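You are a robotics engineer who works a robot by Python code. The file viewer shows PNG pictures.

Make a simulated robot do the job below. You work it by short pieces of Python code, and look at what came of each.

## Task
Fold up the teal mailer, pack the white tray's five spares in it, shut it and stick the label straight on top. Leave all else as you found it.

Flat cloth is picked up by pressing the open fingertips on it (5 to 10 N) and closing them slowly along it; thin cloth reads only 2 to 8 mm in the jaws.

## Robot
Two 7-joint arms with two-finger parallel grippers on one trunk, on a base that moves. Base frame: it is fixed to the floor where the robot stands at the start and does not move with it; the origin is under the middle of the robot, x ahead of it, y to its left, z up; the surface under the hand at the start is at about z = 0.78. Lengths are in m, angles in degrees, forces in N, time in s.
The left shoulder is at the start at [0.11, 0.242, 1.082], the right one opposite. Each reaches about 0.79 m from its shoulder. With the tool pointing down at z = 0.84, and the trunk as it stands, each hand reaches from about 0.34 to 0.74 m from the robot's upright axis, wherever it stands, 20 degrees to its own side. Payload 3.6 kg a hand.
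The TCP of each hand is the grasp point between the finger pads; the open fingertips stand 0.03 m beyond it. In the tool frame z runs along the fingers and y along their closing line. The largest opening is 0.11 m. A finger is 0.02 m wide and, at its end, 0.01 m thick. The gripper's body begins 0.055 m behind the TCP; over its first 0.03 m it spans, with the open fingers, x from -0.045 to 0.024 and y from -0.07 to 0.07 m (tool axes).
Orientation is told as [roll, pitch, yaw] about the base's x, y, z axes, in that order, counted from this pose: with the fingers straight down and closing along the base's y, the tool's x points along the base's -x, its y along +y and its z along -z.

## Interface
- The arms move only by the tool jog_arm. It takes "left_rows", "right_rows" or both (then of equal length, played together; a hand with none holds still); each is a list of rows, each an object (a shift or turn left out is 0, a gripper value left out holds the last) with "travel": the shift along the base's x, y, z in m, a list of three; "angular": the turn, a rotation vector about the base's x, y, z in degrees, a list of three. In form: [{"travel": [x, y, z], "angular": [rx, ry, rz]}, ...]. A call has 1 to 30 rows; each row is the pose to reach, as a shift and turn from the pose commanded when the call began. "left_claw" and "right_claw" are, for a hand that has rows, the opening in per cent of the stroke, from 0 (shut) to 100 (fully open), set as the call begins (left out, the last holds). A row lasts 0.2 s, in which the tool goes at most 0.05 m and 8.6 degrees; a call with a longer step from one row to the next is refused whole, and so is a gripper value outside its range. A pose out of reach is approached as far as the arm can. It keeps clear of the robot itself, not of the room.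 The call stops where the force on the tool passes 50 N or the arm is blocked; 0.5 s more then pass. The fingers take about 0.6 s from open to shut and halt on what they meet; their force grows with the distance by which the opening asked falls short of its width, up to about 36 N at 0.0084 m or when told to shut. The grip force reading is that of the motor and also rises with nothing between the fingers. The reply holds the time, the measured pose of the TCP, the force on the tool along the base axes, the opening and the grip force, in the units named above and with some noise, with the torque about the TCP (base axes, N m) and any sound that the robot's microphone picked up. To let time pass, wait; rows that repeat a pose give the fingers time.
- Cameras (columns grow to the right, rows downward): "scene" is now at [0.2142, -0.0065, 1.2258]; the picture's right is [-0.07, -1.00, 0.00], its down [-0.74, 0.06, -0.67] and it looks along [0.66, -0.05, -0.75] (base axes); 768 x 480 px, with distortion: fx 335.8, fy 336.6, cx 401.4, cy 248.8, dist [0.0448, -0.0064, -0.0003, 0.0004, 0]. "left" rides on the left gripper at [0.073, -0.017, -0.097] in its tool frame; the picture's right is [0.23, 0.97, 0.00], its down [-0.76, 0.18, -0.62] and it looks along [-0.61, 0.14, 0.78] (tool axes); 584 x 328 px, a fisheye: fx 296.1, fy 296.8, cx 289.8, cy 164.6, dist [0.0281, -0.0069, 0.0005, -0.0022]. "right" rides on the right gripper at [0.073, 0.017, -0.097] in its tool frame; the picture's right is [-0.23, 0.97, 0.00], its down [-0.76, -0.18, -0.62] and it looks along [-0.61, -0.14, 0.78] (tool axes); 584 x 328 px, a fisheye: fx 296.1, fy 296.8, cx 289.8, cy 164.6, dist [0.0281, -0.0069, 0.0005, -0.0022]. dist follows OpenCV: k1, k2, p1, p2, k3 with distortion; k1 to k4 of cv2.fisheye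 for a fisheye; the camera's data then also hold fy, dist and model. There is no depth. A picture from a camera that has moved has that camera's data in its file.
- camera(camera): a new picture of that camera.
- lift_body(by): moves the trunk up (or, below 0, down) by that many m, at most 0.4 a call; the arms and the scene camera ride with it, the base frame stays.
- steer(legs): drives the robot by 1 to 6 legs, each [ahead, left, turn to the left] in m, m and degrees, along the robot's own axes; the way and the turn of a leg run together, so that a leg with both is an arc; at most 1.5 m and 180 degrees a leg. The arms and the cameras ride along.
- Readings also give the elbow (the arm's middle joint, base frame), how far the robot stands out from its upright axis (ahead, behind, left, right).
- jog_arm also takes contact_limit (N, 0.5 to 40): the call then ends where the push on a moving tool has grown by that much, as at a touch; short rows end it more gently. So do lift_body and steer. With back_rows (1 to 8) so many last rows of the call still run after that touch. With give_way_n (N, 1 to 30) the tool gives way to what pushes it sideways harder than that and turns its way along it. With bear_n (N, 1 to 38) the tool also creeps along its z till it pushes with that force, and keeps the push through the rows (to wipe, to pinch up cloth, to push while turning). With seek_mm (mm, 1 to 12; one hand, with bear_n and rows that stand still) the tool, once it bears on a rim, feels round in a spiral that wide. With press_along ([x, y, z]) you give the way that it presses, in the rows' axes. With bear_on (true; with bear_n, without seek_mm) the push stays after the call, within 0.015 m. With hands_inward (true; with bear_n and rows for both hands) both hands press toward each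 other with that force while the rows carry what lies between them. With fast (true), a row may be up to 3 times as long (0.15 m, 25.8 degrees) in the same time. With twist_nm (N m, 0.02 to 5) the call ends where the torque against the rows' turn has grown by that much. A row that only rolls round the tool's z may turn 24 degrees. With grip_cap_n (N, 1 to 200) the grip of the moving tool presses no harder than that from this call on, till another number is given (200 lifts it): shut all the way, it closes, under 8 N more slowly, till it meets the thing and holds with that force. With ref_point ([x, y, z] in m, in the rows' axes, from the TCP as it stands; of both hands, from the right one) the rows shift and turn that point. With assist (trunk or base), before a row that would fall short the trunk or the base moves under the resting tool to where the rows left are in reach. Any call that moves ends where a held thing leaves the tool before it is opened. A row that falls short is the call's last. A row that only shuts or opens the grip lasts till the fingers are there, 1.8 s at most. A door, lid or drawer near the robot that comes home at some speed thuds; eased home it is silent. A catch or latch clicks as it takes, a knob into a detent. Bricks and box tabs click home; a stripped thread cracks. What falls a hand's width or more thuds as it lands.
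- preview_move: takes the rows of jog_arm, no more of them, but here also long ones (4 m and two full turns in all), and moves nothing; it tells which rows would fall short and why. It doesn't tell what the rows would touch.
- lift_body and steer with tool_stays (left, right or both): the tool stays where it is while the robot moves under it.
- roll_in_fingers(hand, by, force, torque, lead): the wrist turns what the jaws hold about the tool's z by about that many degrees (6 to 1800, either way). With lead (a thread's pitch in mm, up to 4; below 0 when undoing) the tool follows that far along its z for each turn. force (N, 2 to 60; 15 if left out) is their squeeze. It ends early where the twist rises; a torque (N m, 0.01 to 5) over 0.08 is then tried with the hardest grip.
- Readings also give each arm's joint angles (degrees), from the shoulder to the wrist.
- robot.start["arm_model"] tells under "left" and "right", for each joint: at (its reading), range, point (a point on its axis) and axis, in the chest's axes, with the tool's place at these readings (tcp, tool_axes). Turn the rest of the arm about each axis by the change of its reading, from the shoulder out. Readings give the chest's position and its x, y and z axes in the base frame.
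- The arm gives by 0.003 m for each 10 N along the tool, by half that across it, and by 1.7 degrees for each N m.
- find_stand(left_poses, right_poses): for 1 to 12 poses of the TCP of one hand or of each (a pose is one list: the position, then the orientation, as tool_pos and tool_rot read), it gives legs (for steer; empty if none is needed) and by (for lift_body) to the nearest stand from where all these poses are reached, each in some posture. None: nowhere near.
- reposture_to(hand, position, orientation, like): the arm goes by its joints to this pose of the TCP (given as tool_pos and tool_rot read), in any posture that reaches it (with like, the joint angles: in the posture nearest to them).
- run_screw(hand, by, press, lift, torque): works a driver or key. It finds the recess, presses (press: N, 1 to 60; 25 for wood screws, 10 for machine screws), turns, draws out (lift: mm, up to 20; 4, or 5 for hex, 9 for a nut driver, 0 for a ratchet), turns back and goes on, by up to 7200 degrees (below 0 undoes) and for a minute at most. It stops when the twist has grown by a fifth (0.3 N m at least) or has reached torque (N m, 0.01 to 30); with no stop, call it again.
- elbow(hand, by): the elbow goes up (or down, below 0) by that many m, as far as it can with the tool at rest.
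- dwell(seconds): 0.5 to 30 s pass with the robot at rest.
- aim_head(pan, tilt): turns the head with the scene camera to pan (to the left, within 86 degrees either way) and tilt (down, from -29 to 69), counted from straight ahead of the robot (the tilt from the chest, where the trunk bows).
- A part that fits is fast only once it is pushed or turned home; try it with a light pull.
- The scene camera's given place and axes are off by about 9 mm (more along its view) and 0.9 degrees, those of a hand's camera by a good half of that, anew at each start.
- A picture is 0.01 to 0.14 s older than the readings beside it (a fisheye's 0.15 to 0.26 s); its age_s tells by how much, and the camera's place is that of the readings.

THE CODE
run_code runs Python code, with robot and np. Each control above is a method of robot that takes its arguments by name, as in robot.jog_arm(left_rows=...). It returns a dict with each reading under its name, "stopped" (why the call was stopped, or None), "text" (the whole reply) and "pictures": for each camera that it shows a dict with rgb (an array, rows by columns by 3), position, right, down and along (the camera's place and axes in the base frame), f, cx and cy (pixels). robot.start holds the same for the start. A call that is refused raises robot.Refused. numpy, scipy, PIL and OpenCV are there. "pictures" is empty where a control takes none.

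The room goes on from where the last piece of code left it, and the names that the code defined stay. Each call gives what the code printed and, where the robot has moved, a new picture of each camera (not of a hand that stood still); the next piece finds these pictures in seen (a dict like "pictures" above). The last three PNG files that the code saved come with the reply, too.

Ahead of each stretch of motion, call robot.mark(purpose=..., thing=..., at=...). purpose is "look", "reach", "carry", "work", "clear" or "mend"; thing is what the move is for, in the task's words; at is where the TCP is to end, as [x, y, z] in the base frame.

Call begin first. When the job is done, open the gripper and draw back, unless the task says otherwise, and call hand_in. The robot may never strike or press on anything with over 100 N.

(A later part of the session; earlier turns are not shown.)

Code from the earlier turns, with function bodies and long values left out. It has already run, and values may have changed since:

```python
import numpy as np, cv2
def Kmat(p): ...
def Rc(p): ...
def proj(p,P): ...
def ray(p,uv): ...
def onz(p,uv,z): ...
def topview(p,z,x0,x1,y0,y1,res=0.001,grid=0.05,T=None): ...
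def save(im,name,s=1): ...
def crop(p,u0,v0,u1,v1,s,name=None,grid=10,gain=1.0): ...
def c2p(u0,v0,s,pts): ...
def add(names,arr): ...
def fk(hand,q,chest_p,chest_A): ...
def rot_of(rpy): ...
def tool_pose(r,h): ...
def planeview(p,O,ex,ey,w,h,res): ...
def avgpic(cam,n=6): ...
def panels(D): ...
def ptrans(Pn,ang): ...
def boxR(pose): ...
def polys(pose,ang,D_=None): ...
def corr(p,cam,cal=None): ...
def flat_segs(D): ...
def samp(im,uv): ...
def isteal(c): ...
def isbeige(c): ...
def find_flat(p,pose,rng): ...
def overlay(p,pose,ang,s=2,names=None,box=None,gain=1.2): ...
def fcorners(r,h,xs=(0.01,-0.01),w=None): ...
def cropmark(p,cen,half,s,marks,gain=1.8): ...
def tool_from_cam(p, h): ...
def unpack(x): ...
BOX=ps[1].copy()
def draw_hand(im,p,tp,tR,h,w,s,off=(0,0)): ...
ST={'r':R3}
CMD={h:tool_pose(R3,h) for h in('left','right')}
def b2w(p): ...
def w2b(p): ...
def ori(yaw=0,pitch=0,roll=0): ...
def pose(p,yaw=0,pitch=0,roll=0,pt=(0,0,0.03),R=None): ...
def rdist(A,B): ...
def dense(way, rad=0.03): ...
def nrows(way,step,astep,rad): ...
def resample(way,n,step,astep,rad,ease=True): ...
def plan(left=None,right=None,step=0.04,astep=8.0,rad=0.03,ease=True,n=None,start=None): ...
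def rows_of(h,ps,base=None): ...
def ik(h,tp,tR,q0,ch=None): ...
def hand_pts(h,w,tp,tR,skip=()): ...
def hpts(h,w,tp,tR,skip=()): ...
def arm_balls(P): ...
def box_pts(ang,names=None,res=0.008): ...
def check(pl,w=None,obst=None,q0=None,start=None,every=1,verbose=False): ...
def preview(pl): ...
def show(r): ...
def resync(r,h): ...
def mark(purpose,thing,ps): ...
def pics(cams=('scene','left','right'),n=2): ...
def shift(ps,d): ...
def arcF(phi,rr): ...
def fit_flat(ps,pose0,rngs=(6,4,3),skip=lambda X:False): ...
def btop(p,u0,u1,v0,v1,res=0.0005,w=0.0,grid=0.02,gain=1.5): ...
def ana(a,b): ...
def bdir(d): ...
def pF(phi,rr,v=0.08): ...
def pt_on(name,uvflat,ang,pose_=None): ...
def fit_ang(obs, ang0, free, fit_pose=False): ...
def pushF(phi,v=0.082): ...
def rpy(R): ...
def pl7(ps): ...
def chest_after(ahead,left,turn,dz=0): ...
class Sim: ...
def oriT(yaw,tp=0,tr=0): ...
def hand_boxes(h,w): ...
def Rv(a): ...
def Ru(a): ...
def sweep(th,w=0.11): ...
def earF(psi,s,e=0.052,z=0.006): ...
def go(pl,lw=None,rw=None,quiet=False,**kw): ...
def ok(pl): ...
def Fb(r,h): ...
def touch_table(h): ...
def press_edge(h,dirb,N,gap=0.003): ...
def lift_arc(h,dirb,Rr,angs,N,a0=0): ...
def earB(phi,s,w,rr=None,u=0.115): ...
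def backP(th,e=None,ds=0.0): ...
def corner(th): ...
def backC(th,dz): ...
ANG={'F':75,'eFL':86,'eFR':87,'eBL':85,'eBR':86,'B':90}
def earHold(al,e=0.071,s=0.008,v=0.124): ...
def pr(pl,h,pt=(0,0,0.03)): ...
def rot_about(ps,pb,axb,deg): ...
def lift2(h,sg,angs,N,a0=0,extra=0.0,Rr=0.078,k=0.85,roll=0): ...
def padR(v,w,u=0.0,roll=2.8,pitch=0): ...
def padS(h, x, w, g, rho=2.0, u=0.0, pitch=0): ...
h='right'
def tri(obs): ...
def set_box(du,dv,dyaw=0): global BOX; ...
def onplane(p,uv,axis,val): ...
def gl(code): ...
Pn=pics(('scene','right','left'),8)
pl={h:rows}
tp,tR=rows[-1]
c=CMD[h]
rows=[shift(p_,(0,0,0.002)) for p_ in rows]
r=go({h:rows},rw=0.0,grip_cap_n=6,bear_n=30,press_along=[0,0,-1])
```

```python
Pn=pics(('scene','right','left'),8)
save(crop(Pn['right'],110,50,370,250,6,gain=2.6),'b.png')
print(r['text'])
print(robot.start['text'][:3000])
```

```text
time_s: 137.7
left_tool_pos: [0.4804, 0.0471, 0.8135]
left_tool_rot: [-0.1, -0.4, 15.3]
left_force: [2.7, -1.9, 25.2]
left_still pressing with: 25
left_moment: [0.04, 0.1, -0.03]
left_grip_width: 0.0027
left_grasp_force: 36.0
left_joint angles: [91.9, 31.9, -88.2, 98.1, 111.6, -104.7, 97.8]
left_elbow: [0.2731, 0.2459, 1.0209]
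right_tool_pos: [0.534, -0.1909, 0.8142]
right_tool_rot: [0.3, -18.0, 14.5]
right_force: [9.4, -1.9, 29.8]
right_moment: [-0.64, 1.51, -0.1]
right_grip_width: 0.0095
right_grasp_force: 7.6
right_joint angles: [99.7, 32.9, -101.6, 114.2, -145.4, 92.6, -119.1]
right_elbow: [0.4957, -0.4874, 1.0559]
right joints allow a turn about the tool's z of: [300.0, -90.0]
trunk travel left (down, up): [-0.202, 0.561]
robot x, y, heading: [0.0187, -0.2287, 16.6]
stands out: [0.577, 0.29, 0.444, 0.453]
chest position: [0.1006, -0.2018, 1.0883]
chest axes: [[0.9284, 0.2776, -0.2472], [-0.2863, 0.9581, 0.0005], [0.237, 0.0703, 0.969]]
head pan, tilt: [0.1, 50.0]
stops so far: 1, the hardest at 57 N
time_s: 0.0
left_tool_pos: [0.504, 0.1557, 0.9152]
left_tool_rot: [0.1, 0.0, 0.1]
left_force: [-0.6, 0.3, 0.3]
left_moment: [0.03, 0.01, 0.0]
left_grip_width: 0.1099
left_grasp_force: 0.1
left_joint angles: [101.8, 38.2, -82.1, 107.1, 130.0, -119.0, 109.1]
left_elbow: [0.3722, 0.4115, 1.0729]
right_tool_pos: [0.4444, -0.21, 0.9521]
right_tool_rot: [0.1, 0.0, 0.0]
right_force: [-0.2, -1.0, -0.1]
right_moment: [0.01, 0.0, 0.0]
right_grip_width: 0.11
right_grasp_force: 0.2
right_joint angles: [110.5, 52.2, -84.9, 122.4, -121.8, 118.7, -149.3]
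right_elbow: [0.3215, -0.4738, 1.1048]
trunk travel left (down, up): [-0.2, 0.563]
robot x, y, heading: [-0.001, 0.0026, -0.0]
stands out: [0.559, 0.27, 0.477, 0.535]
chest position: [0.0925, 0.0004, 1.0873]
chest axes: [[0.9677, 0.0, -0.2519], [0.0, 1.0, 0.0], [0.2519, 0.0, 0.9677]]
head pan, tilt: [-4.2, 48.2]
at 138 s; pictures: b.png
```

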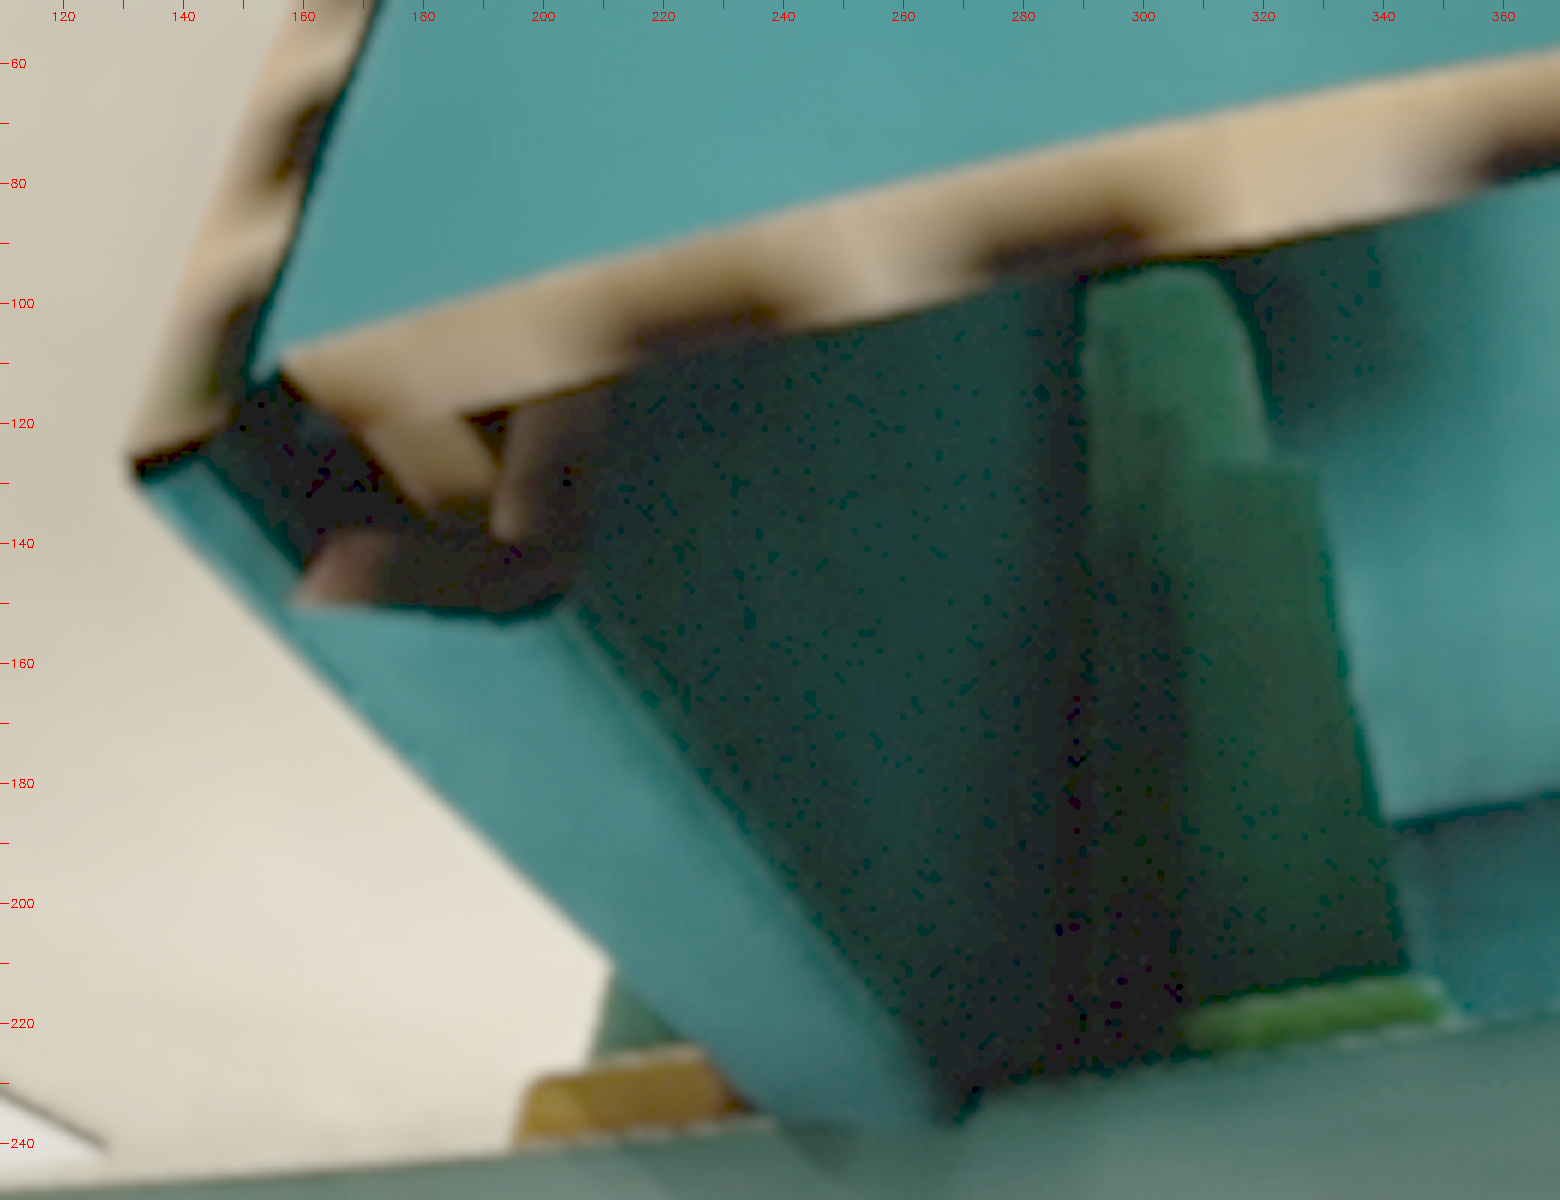

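```python
def tool_ray(p,h_,uv,rr=None):
    tp,tR=tool_pose(rr or ST['r'],h_); return (np.array(p['position'])-tp)@tR, ray(p,uv)[0]@tR
def on_tool_z(p,h_,uv,z):
    o,d=tool_ray(p,h_,uv); return o+d*(z-o[2])/d[2]
p=Pn['right']
for nm,uv in (('pad tip corner',(290.5,98)),('slot inner edge end',(283.5,65)),('wall bdry',(278.5,65)),('slot inner top',(270,0)),('wall bdry top',(263,0)),('wall bottom near tip',(287,95))):
    print(nm,(on_tool_z(p,'right',uv,0.0295)*1000).round(1))
# corner close-up: points on the plane of the front wall
for nm,uv,u_ in (('outer top outer',(131,127),-0.083),('outer top inner',(147,121),-0.083),('F top outer-left',(156,110),-0.084),('F top right',(370,58),-0.084),('strip outer top',(159,150),-0.080),('strip mid top',(193,153),-0.080),('strip inner top',(205,150),-0.080),('strip outer low',(166,139),-0.080),('inner wall outer face top',(192,138),-0.080)):
    print(nm,(onplane(p,uv,0,u_)*1000).round(1))
```

```text
pad tip corner [ 9.8  5.1 29.5]
slot inner edge end [26.1  5.7 29.5]
wall bdry [26.6  3.6 29.5]
slot inner top [54.8  6.9 29.5]
wall bdry top [55.4  4.2 29.5]
wall bottom near tip [11.6  3.9 29.5]
outer top outer [ -83.  -125.2   76.8]
outer top inner [ -83.  -122.8   76.6]
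F top outer-left [ -84.  -120.9   76.4]
F top right [-84.  -97.6  76.1]
strip outer top [ -80.  -122.5   78.8]
strip mid top [ -80.  -117.6   80.4]
strip inner top [ -80.  -116.2   80.3]
strip outer low [ -80.  -121.8   77.3]
inner wall outer face top [ -80.  -118.1   78.1]
at 138 s; pictures: none, as the robot has not moved
```

```python
def snd(r): print('SOUND:',[l for l in r['text'].split('\n') if not l.startswith(('left_','right_','trunk','robot x','stands','chest','head pan','time_s','right j','left j','stops so'))])
c=CMD[h]; print(w2b(c[0]+c[1]@[0,0,.03]))
mark('mend','tabs of the right inner wall',shift(c,(0,0,0.008)))
r=go({h:[shift(c,(0.001,0,z)) for z in (0.007,0.012,0.012,0.008,0.0055)]},rw=0.0135); snd(r)
Pn=pics(('right',),6); save(crop(Pn['right'],110,50,370,250,5,gain=2.6),'a.png')
```

```text
[ 0.00031357 -0.12118711 -0.00512737]
left tip [  1.3 121.8   0.8] yaw,roll,pitch [ 0.2 -0.1 -0.4] F [-0.1 -2.  25.4] M [ 0.07  0.1  -0.06] w 0.0027 35.7 q [92, 32, -88, 98, 112, -105, 98]
right tip [   1.3 -121.2    3.3] yaw,roll,pitch [ -0.3   0.7 -19.4] F [ 7. -0. 15.] M [ 0.01  0.92 -0.02] w 0.0135 0.0 q [100, 33, -102, 115, -147, 92, -118]
None | time_s: 139.3 ; right joints allow a turn about the tool's z of: [300.0, -90.0] ; heard: click, click ; stops so far: 1, the hardest at 57 N
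SOUND: ['heard: click, click']
at 139 s; pictures: scene, right, a.png
```

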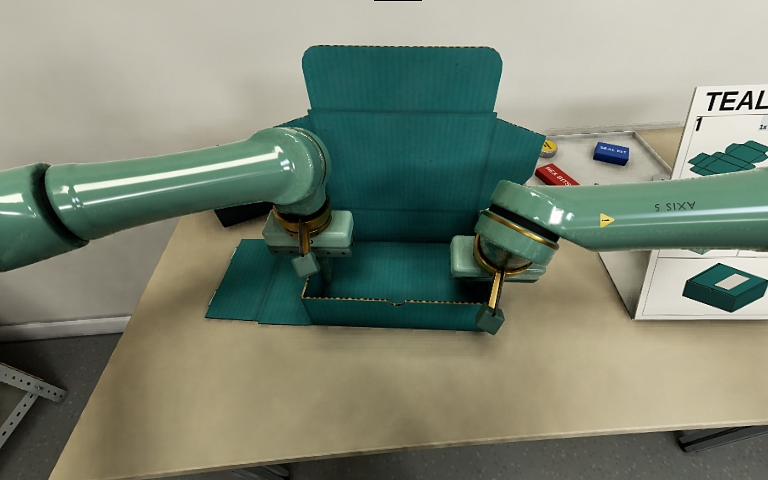

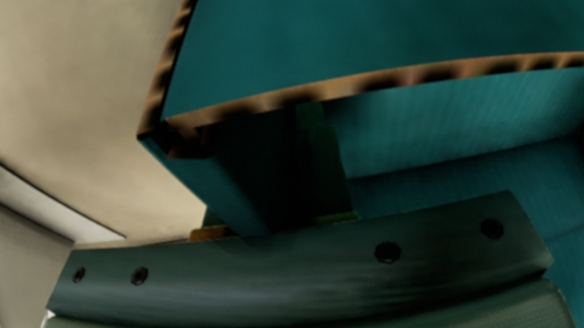

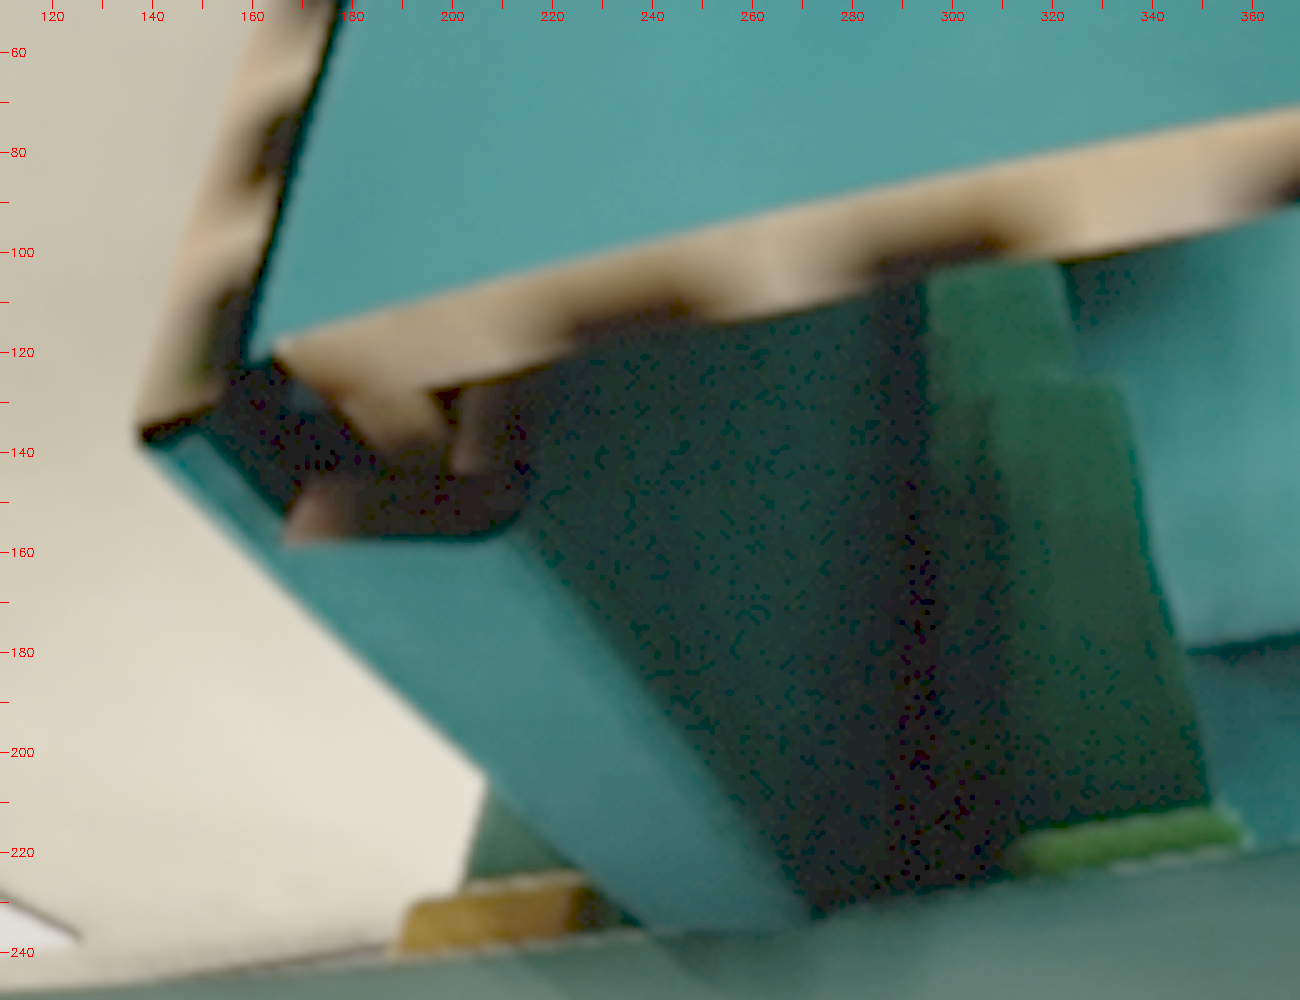

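```python
c=CMD['right']
mark('work','hold the mailer by its right wall',c)
r=go({'right':[shift(c,(0,0,-0.002)),shift(c,(0,0,-0.003)),shift(c,(0,0,-0.003))]},rw=0.0,grip_cap_n=15,bear_n=24,press_along=[0,0,-1],bear_on=True); snd(r)
Pn=pics(('scene',),4); Sx=Pn['scene']
save(btop(Sx,-0.12,0.14,0.08,0.36,0.0003,0.0,0.02,1.4),'top.png')
save(overlay(Sx,BOX,ANG,4,box=(190,190,530,350),gain=1.4),'c.png')
```

```text
left tip [  1.3 121.9   0.8] yaw,roll,pitch [ 0.2  0.  -0.4] F [ 0.9 -0.8 26.1] M [ 0.07  0.17 -0.05] w 0.0027 36.3 q [92, 32, -88, 98, 112, -105, 98]
right tip [   1.3 -121.7    3.4] yaw,roll,pitch [ -0.1   0.5 -19.5] F [ 4.5 -4.2 25.3] M [-0.07  0.95  0.05] w 0.0095 15.4 q [100, 33, -102, 115, -147, 92, -118]
None | time_s: 140.0 ; right joints allow a turn about the tool's z of: [300.0, -90.0] ; stops so far: 1, the hardest at 57 N
SOUND: []
at 140 s; pictures: scene, right, top.png, c.png
```

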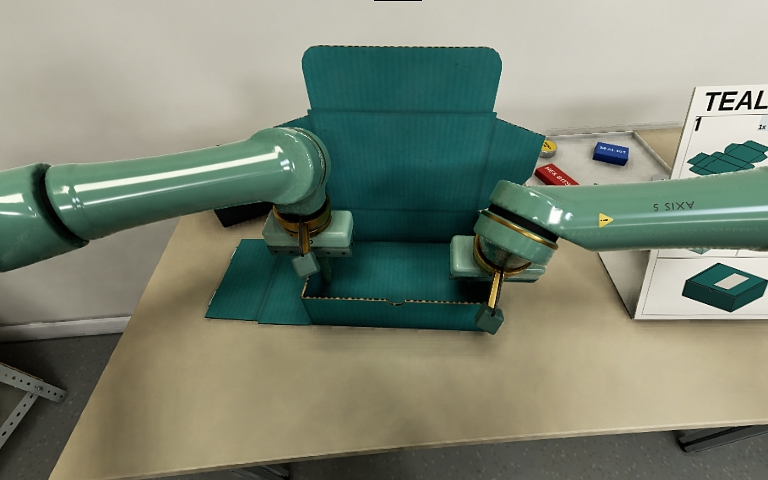

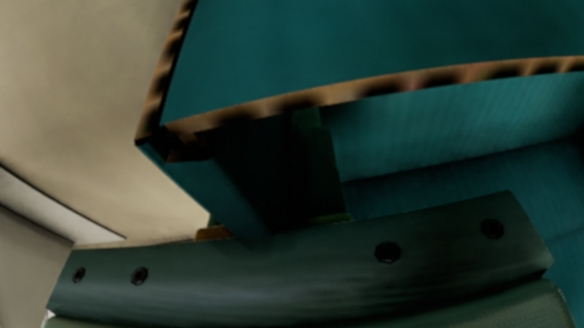

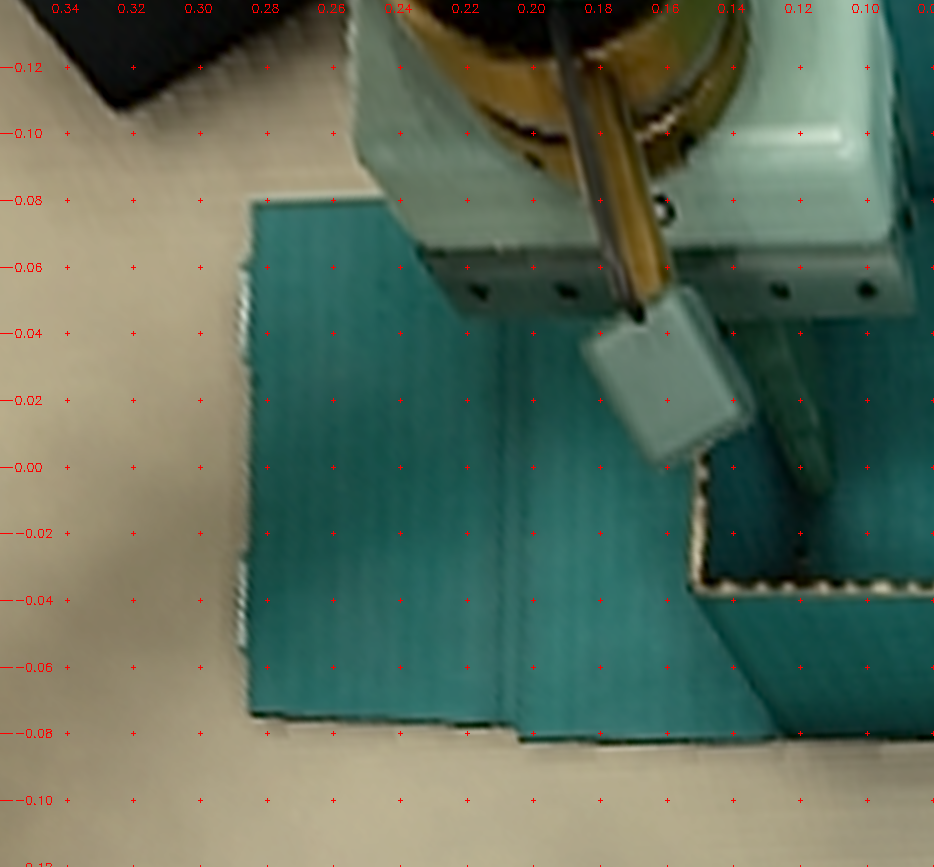

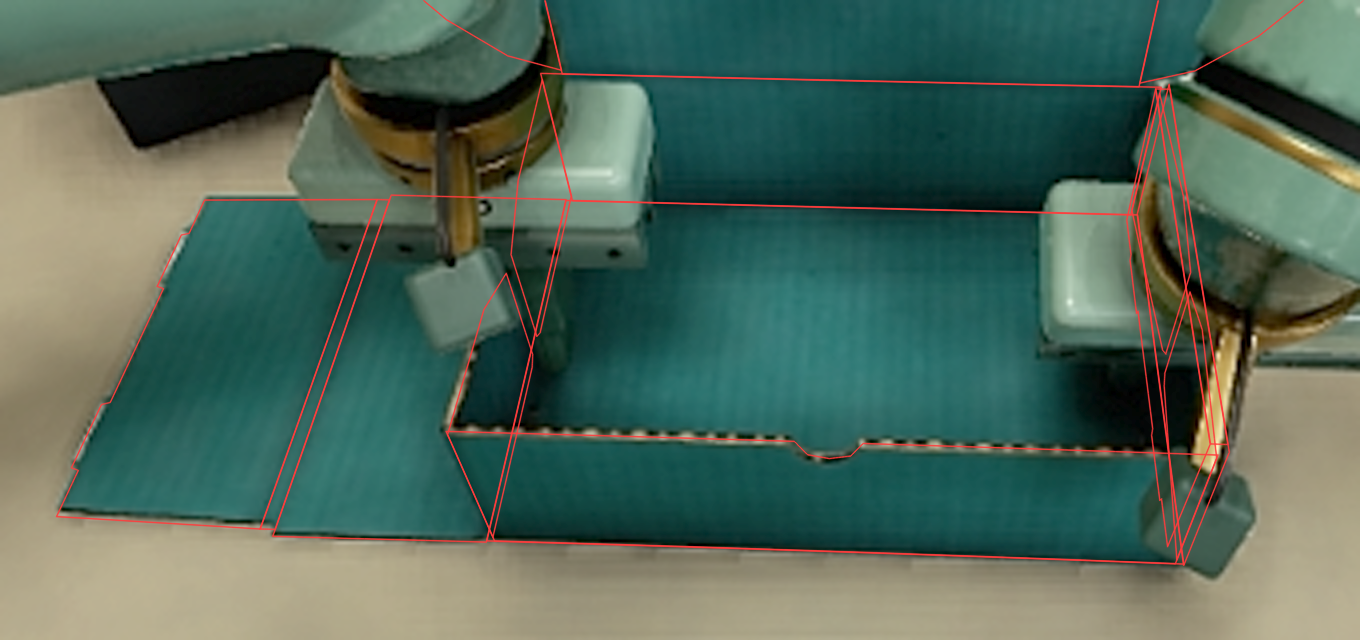

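```python
h='left'; wS=0.085; ptO=(0,-wS/2,0.03)
resync(ST['r'],h); c=CMD[h]; act=tool_pose(ST['r'],h); print(w2b(c[0]+c[1]@[0,0,.03]))
E0=padS(h,-0.1645,0.002,wS,2.8,u=0.002)
up=shift(act,(0,0,0.003))
p1=plan(left=[pose((0.002,0.135,0.078),0,0,-1),pose((0.002,0.20,0.080),0,0,-2),shift(E0,(0,-0.003,0.035)),E0],start={**CMD,'left':up},rad=0.025)
pl={'left':[up]+p1['left']}; print(ok(pl)); pr(pl,h,(0,-wS/2,0.03))
q=check(pl,w={h:wS},obst=box_pts(ANG,['F','B','lid','T','wL','eFL','eBL']))
```

```text
[ 0.00097154  0.1219647  -0.00698894]
True
[ 1.4 79.4  3.8] [ 0.2  0.  -0.4]
[ 1.6 82.8 23.5] [ 0.1 -0.3 -0.3]
[ 1.9 90.7 62.6] [ 0.  -0.8 -0.1]
[  2.  123.1  80. ] [-0.  -1.5 -0. ]
[  2.  161.4  74.7] [-0.  -2.1 -0. ]
[  2.  191.6  50.1] [-0.  -2.6 -0. ]
[  2.  204.2  21.9] [-0.  -2.8 -0. ]
[  2.  205.6   6.2] [-0.  -2.8  0. ]
8 rows {'l_ik': (-0.0, 7), 'l_obst': (0.019, 0), 'l_fing': (0.016, 3), 'l_low': (0.089, 7), 'r_ik': (-0.0, 7), 'board': (0.114, 7), 'hands': (0.126, 0)} {'left': [88, 51, -82, 100, 113, -103, 79]}
at 140 s; pictures: scene
```

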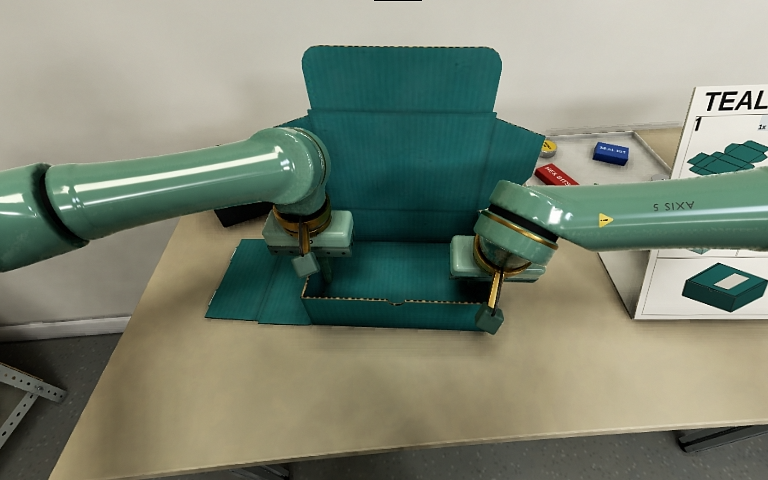

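```python
E0=padS(h,-0.1645,0.0045,wS,2.8,u=0.002)
p1=plan(left=[pose((0.002,0.133,0.083),0,0,-1),pose((0.002,0.20,0.083),0,0,-2),shift(E0,(0,-0.003,0.035)),E0],start={**CMD,'left':up},rad=0.025)
pl={'left':[up]+p1['left']}
mark('reach','left side flap of the mailer',E0)
r=go(pl,lw=wS); snd(r)
Pn=pics(('scene','left'),3)
ANG.update({'eFL':87,'eBL':86})
save(overlay(Pn['scene'],BOX,ANG,3,box=(150,30,560,350),gain=1.4),'c.png')
```

```text
left tip [  1.7 249.1   0.5] yaw,roll,pitch [-0.  -2.8 -0.1] F [-0.  -0.1  0.5] M [0.   0.01 0.  ] w 0.0851 0.0 q [89, 51, -84, 101, 113, -101, 79]
right tip [   1.3 -121.7    3.4] yaw,roll,pitch [ -0.1   0.4 -19.5] F [ 1.3 -5.3 24. ] M [-0.12  0.84  0.  ] w 0.0094 14.8 q [100, 33, -102, 116, -147, 92, -118]
None | time_s: 142.9 ; left joints allow a turn about the tool's z of: [260.0, -100.0] ; stops so far: 1, the hardest at 57 N
SOUND: []
at 143 s; pictures: scene, left, c.png
```

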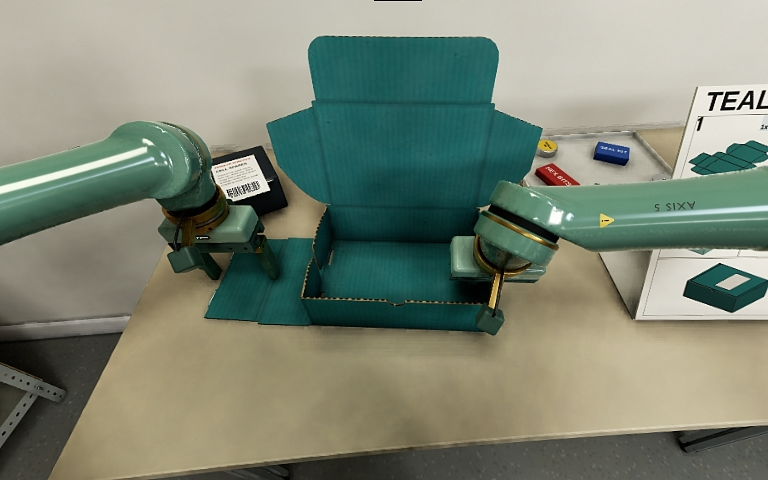

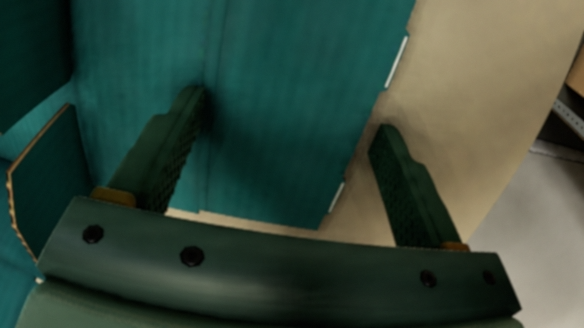

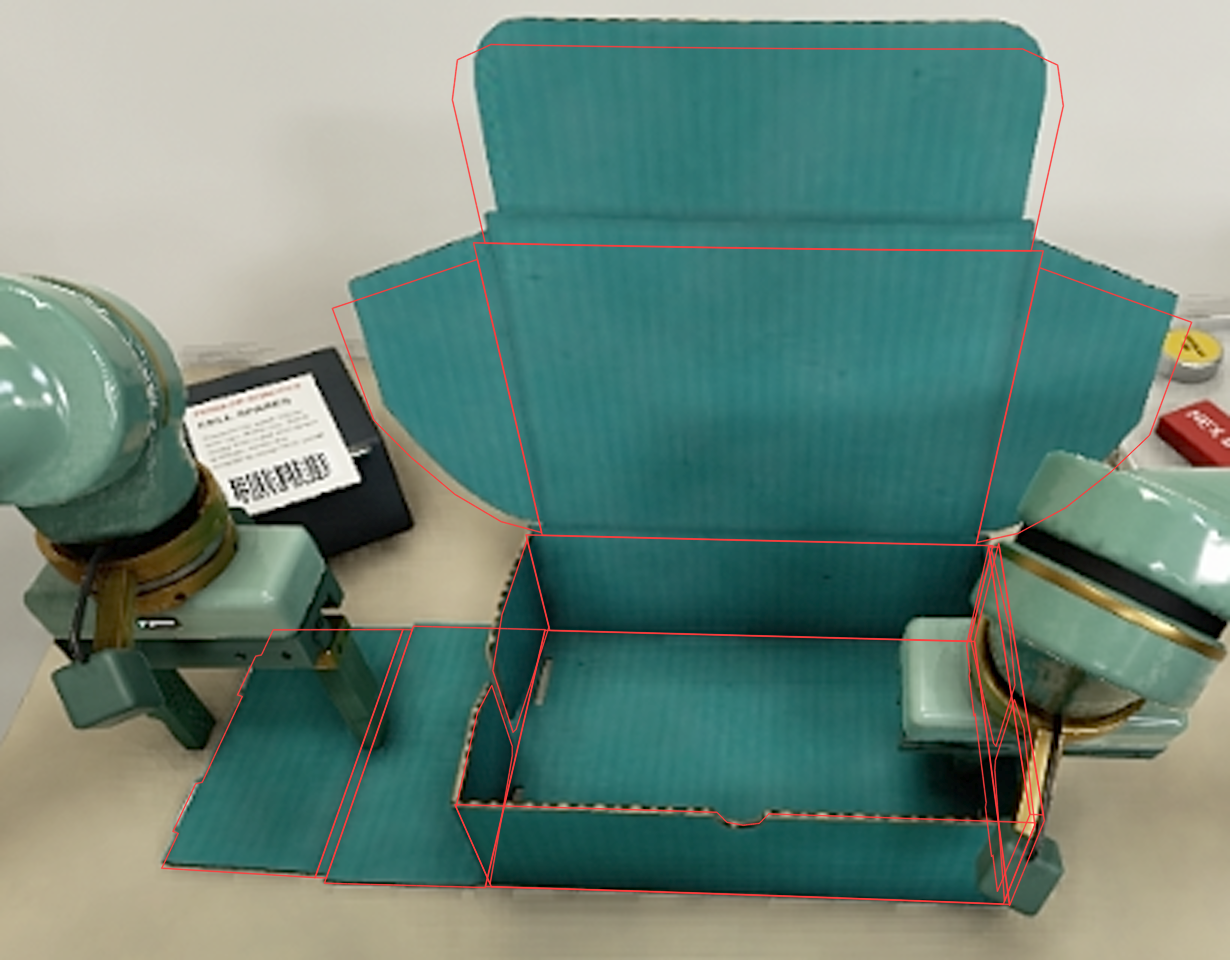

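```python
resync(ST['r'],h); c0=CMD[h]
mark('work','left side flap of the mailer',padS(h,-0.04,0.042,wS,2.8))
r=go({h:[shift(c0,(0,-0.001,-z)) for z in (0.001,0.0025,0.004,0.0055)]},contact_limit=2.8,quiet=True)
r=press_edge(h,(0,-1,0),10,gap=0.005)
tp,tR=tool_pose(r,h); pad0=w2b(tp+tR@np.array([0,wS/2,0.03])); print('pad',(pad0*1000).round(1))
if Fb(r,h)[1]>5 and 0.279<pad0[1]<0.288:
    r=lift2(h,-1,[2,5,9,14,19,24,29],10,0,0.0022)
    if Fb(r,h)[1]>4: r=lift2(h,-1,[33,38,44,50,56,62],10,28.5,0.0010,k=0.85)
```

```text
left tip [  3.2 248.    0.5] yaw,roll,pitch [-0.  -2.8 -0.1] F [-0.7  0.3 -0.5] M [-0.01 -0.01 -0.01] w 0.0851 0.1 q [89, 51, -84, 100, 112, -101, 79]
right tip [   1.3 -121.6    3.4] yaw,roll,pitch [ -0.1   0.4 -19.5] F [ 1.7 -4.9 24.9] M [-0.1   0.82  0.  ] w 0.0094 14.8 q [100, 33, -102, 116, -147, 92, -118]
stopped in row 4 (left hand): the force on the tool changed by as much as was asked; the commanded pose now lies on the row's line, as far along as the tool got | time_s: 144.3 ; left joints allow a turn about the tool's z of: [260.0, -100.0] ; stops so far: 1, the hardest at 57 N ; stopped in row 4 (left hand): the force on the tool changed by as much as was asked; the commanded pose now lies on the row's line, as far along as the tool got
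left tip [  2.  243.7  -0.8] yaw,roll,pitch [ 0.3 -2.  -0.1] F [-1.2  7.4  0.9] M [0.27 0.03 0.04] w 0.0858 3.9 q [89, 50, -84, 101, 112, -102, 81]
right tip [   1.3 -121.6    3.4] yaw,roll,pitch [ -0.1   0.3 -19.5] F [ 1.8 -5.2 24.6] M [-0.12  0.88  0.03] w 0.0094 14.3 q [100, 33, -102, 116, -147, 92, -118]
None | time_s: 145.2 ; left joints allow a turn about the tool's z of: [260.0, -100.0] ; stops so far: 1, the hardest at 57 N
pad [  1.8 286.1  -2.3]
left tip [  2.7 233.3  36.2] yaw,roll,pitch [ 0.2 -1.8 -0.2] F [-0.7  7.2  2.2] M [ 0.41  0.01 -0.01] w 0.0862 4.5 q [94, 49, -85, 102, 118, -106, 85]
right tip [   1.3 -121.7    3.4] yaw,roll,pitch [ -0.2   0.2 -19.5] F [ 1.5 -7.2 24.6] M [-0.14  0.83 -0.06] w 0.0094 14.5 q [100, 33, -102, 116, -147, 92, -118]
None | time_s: 147.0 ; left joints allow a turn about the tool's z of: [280.0, -90.0] ; stops so far: 1, the hardest at 57 N
pad [  2.6 275.7  34.8]
left tip [  2.2 199.2  69.4] yaw,roll,pitch [ 0.1 -2.1 -0.1] F [-1.1  3.8  2.6] M [ 0.2  -0.    0.01] w 0.0856 1.5 q [99, 45, -86, 103, 123, -109, 91]
right tip [   1.3 -121.7    3.4] yaw,roll,pitch [ -0.2   0.2 -19.5] F [ 1.4 -4.8 24.9] M [-0.1   0.87 -0.05] w 0.0094 14.9 q [100, 33, -102, 116, -147, 92, -118]
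None | time_s: 148.7 ; left joints allow a turn about the tool's z of: [290.0, -90.0] ; stops so far: 1, the hardest at 57 N
pad [  2.2 241.6  67.8]
at 149 s; pictures: scene, left
```

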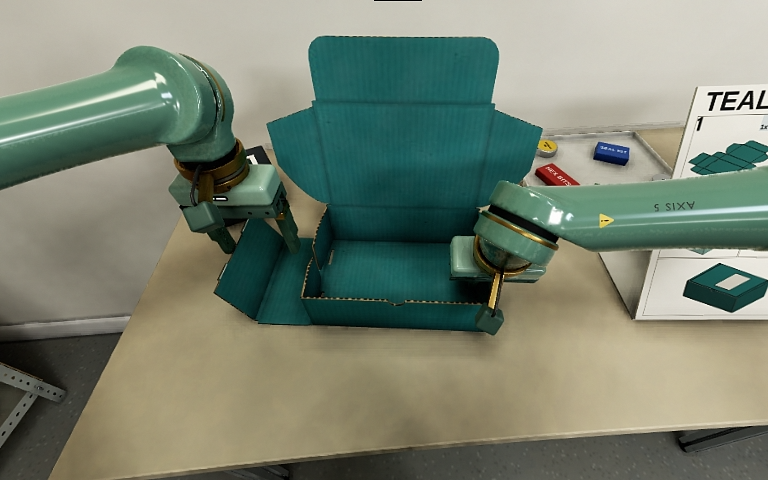

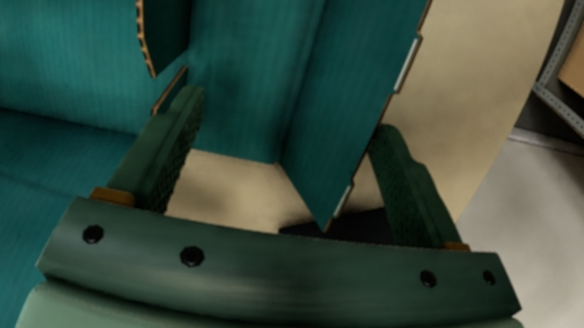

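```python
def padL(v,w,g,rho): return padS('left',0.126-v,w,g,rho,u=0.002)
rows=[padL(v,w,wS,rho) for v,w,rho in((0.232,0.0665,4),(0.218,0.0665,5),(0.203,0.0655,5),(0.190,0.058,4),(0.177,0.049,3),(0.166,0.039,2.5))]
rows2=[padL(v,w,0.10,2.2) for v,w in((0.179,0.043),(0.196,0.043),(0.210,0.033),(0.215,0.016),(0.215,0.004))]
q=check({h:rows},obst=box_pts({**ANG,'B':86.5},['F','B','lid','T','wL','eFL','eBL']),verbose=False)
q=check({h:rows2},w={h:0.10},obst=box_pts({**ANG,'B':86.5},['F','B','lid','T','wL','eFL','eBL']),q0=q)
print(ok({h:rows+rows2}))
r=go({h:rows})
Pm=pics(('scene',),2); save(crop(Pm['scene'],190,200,340,340,6,gain=1.6),'a.png')
```

```text
6 rows {'l_ik': (-0.0, 5), 'l_obst': (0.042, 5), 'l_fing': (0.01, 1), 'l_low': (0.126, 5), 'r_ik': (-0.0, 5), 'board': (0.114, 5), 'hands': (0.13, 5)} {'left': [97, 34, -87, 100, 118, -105, 97]}
5 rows {'l_ik': (-0.0, 4), 'l_obst': (0.021, 4), 'l_fing': (0.01, 4), 'l_low': (0.091, 4), 'r_ik': (-0.0, 4), 'board': (0.114, 4), 'hands': (0.127, 0)} {'left': [92, 40, -87, 100, 113, -103, 91]}
True
left tip [  1.9 123.8  41.2] yaw,roll,pitch [ 0.3 -2.2 -0. ] F [0.2 0.6 1.4] M [ 0.07 -0.03 -0.03] w 0.085 0.7 q [98, 34, -88, 100, 118, -106, 98]
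right tip [   1.2 -121.7    3.4] yaw,roll,pitch [ -0.2   0.2 -19.5] F [ 1.7 -3.4 22.8] M [-0.08  0.78 -0.15] w 0.0094 14.4 q [100, 33, -102, 116, -147, 92, -118]
None | time_s: 150.3 ; left joints allow a turn about the tool's z of: [300.0, -80.0] ; stops so far: 1, the hardest at 57 N
at 150 s; pictures: scene, left, a.png
```

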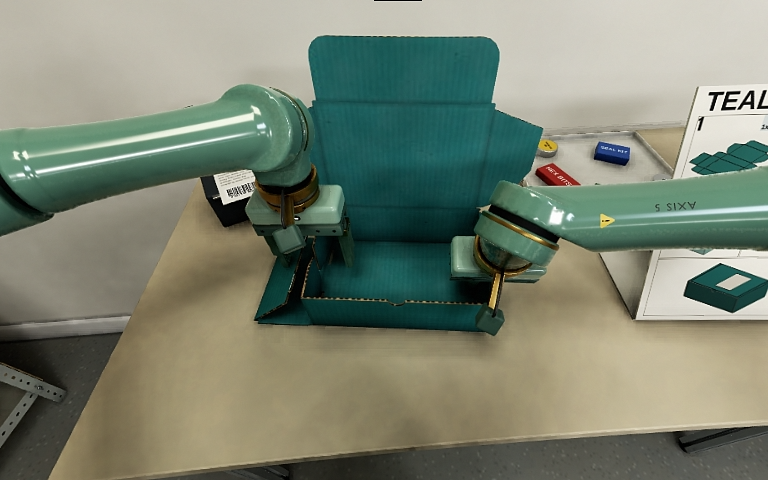

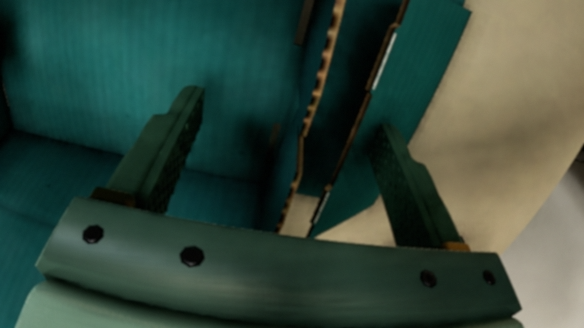

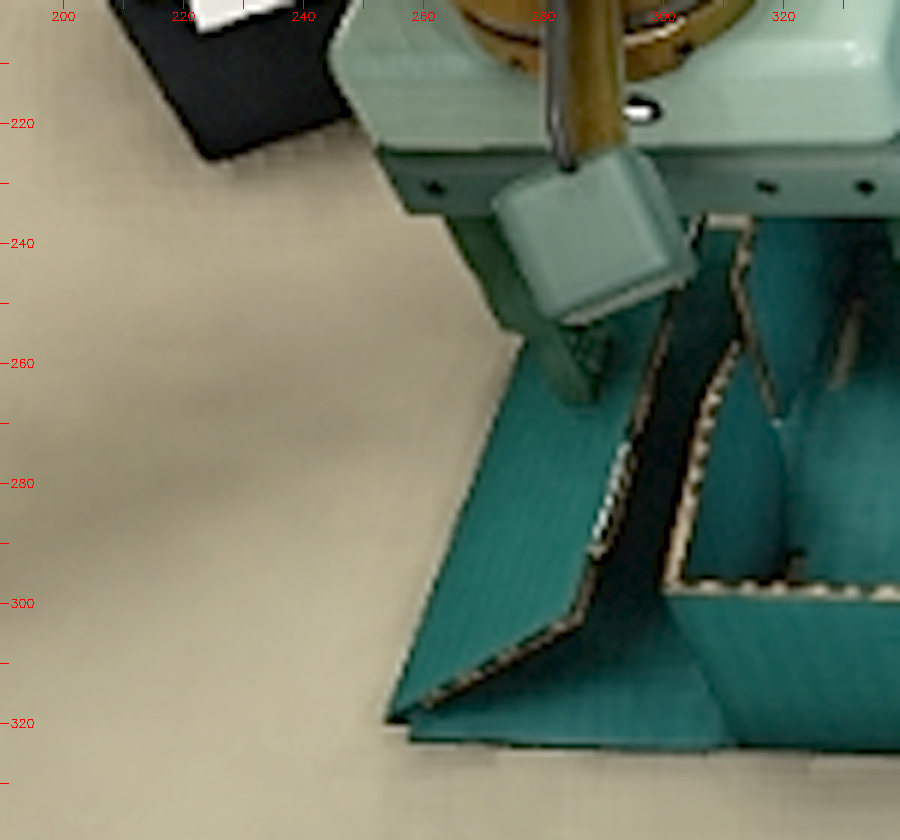

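```python
mark('work','left side wall of the mailer',padL(0.171,0.067,0.10,2))
r=go({h:rows2},lw=0.10)
ptO=(0,-0.05,0.03)
if not r['stopped'] and np.linalg.norm(r['left_force'])<3:
    c0=CMD[h]
    r=go({h:[shift(c0,(0,0,-z)) for z in (0.003,0.0045,0.006,0.0075,0.009,0.0105)]},contact_limit=2.8,quiet=True)
    r=press_edge(h,(0,-1,0),9,gap=0.004)
    tp,tR=tool_pose(r,h); pad0=w2b(tp+tR@np.array([0,0.05,0.03])); print('pad',(pad0*1000).round(1))
    if Fb(r,h)[1]>5 and 0.207<pad0[1]<0.215 and pad0[2]<0.0:
        r=lift2(h,-1,[2,5,9,14,19,24,29],10,0,0.0022,Rr=0.083)
        if Fb(r,h)[1]>4: r=lift2(h,-1,[33,38,44,50,56],9,28.5,0.0010,Rr=0.083,k=0.85)
Pm=pics(('scene',),2); save(crop(Pm['scene'],220,180,370,340,6,gain=1.6),'a.png')
```

```text
left tip [  0.9 166.    4.2] yaw,roll,pitch [ 0.4 -2.3  0.2] F [0.2 0.8 0.2] M [-0.01 -0.03  0.02] w 0.1002 0.7 q [92, 40, -88, 101, 113, -102, 91]
right tip [   1.2 -121.7    3.4] yaw,roll,pitch [ -0.2   0.2 -19.5] F [ 1.4 -2.1 24.6] M [-0.11  0.86 -0.04] w 0.0094 14.6 q [100, 33, -102, 116, -147, 92, -118]
None | time_s: 151.7 ; left joints allow a turn about the tool's z of: [290.0, -90.0] ; stops so far: 1, the hardest at 57 N
left tip [  1.4 166.1   1.2] yaw,roll,pitch [ 0.4 -2.3  0.1] F [-0.6  1.1 -0.3] M [0.02 0.01 0.01] w 0.1002 0.3 q [92, 40, -88, 100, 112, -101, 91]
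right tip [   1.2 -121.7    3.4] yaw,roll,pitch [ -0.3   0.3 -19.5] F [ 1.2 -2.4 24. ] M [-0.08  0.81 -0.09] w 0.0094 14.1 q [100, 33, -102, 116, -147, 92, -118]
stopped in row 5 (left hand): the force on the tool changed by as much as was asked; the commanded pose now lies on the row's line, as far along as the tool got | time_s: 153.2 ; left joints allow a turn about the tool's z of: [290.0, -90.0] ; stops so far: 1, the hardest at 57 N ; stopped in row 5 (left hand): the force on the tool changed by as much as was asked; the commanded pose now lies on the row's line, as far along as the tool got
left tip [1.300e+00 1.608e+02 1.000e-01] yaw,roll,pitch [ 0.3 -1.8  0.1] F [-0.8  8.4  1.7] M [0.24 0.02 0.  ] w 0.1011 4.1 q [92, 39, -88, 100, 112, -102, 92]
right tip [   1.3 -121.7    3.4] yaw,roll,pitch [ -0.2   0.1 -19.6] F [ 2.  -5.8 23.9] M [-0.09  0.88 -0.03] w 0.0094 14.7 q [100, 33, -102, 116, -147, 92, -118]
None | time_s: 153.9 ; left joints allow a turn about the tool's z of: [290.0, -100.0] ; stops so far: 1, the hardest at 57 N
pad [  1.1 210.8  -1.5]
left tip [  0.8 150.2  39.1] yaw,roll,pitch [ 0.2 -1.6  0.1] F [0.1 7.5 2.6] M [ 0.34  0.02 -0.02] w 0.1011 3.6 q [97, 38, -88, 101, 118, -106, 96]
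right tip [   1.2 -122.     3.4] yaw,roll,pitch [ -0.4   0.1 -19.6] F [ 2.1 -6.1 23.7] M [-0.13  0.81 -0.13] w 0.0094 14.8 q [100, 33, -102, 116, -147, 92, -118]
None | time_s: 155.8 ; left joints allow a turn about the tool's z of: [290.0, -110.0] ; stops so far: 1, the hardest at 57 N
pad [  0.6 200.2  37.7]
left tip [  1.7 121.1  69.6] yaw,roll,pitch [ 0.2 -2.1  0.1] F [1.  2.9 1.2] M [ 0.12 -0.   -0.01] w 0.1003 1.4 q [102, 34, -89, 100, 123, -107, 100]
right tip [   1.2 -121.9    3.4] yaw,roll,pitch [ -0.4   0.2 -19.6] F [ 1.1 -5.2 24.9] M [-0.13  0.87 -0.16] w 0.0094 14.1 q [100, 33, -102, 116, -147, 92, -118]
None | time_s: 157.3 ; left joints allow a turn about the tool's z of: [300.0, -110.0] ; stops so far: 1, the hardest at 57 N
pad [  1.6 171.   67.7]
at 157 s; pictures: scene, left, a.png
```

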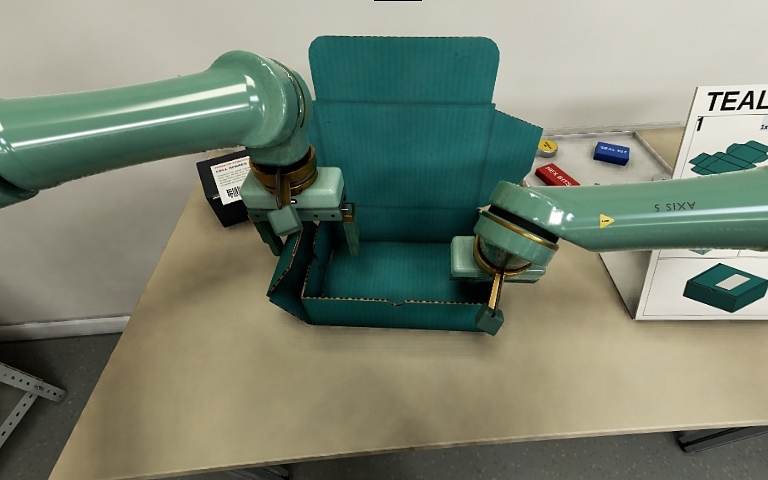

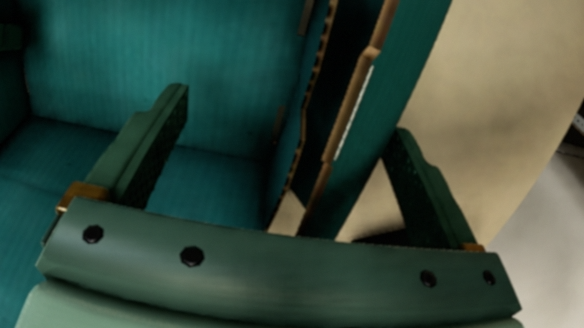

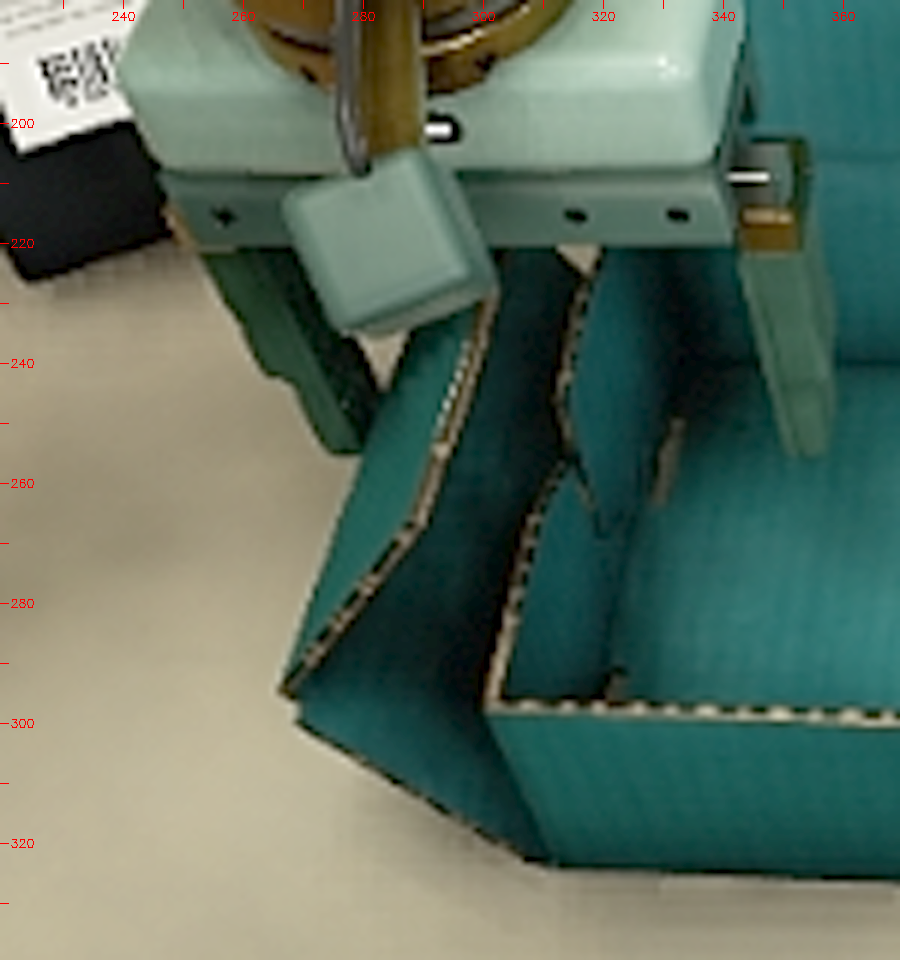

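```python
Sx=Pm['scene']
e1=onplane(Sx,(288.7,266.3),0,-0.0757); f1=onplane(Sx,(267,294.5),0,-0.0785); o1=onplane(Sx,(269.3,299.7),0,-0.0815); b1=onplane(Sx,(310,323.3),0,-0.0815)
print(e1.round(4),f1.round(4),o1.round(4),b1.round(4)); 
al=np.degrees(np.arctan2(o1[2]-b1[2],o1[1]-b1[1])); th=np.degrees(np.arctan2(e1[2]-f1[2],e1[1]-f1[1])); print(al,th,th-al)
rows=[padS(h,x,w,0.10,rho,u=0.002) for x,w,rho in((-0.037,0.0645,3),(-0.028,0.062,9),(-0.021,0.0605,17),(-0.016,0.060,25),(-0.013,0.060,33),(-0.011,0.060,41),(-0.010,0.060,48))]
pl={h:rows}; print(ok(pl)); q=check(pl,obst=box_pts({**ANG,'B':86.5},['F','B','lid','T','wL']))
rows3=[padS(h,x,w,0.048,rho,u=0.002) for x,w,rho in((-0.0025,0.0655,37),(-0.0025,0.062,30),(-0.0025,0.057,23),(-0.0025,0.050,16),(-0.003,0.042,9),(-0.006,0.033,3),(-0.013,0.025,0),(-0.0200,0.018,0))]
q=check({h:rows3},w={h:0.048},obst=box_pts({**ANG,'B':86.5},['F','B','lid','T','wL']),q0=q)
q=check({h:[pose((0.004,0.1225,0.01),0,-10),pose((0.004,0.1225,0.004),0,-20)]},w={h:0.012},obst=box_pts({**ANG,'B':86.5},['F','B','lid','T','wL']),q0=q)
```

```text
[-0.0757  0.1256  0.133 ] [-0.0785  0.1685  0.0742] [-0.0815  0.167   0.0664] [-0.0815  0.1274  0.0034]
57.8380979377138 126.09061762504639 68.2525196873326
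True
7 rows {'l_ik': (-0.0, 6), 'l_obst': (0.043, 4), 'l_fing': (0.074, 0), 'l_low': (0.113, 6), 'r_ik': (-0.0, 6), 'board': (0.114, 6), 'hands': (0.105, 2)} {'left': [77, 49, -63, 101, 131, -77, 61]}
8 rows {'l_ik': (-0.0, 7), 'l_obst': (0.04, 6), 'l_fing': (0.071, 7), 'l_low': (0.106, 7), 'r_ik': (-0.0, 7), 'board': (0.114, 7), 'hands': (0.117, 5)} {'left': [96, 32, -90, 98, 115, -105, 98]}
2 rows {'l_ik': (-0.0, 1), 'l_obst': (0.029, 1), 'l_fing': (0.047, 1), 'l_low': (0.078, 1), 'r_ik': (-0.0, 1), 'board': (0.114, 1), 'hands': (0.126, 0)} {'left': [91, 37, -91, 115, 87, -98, 109]}
at 157 s; pictures: scene
```

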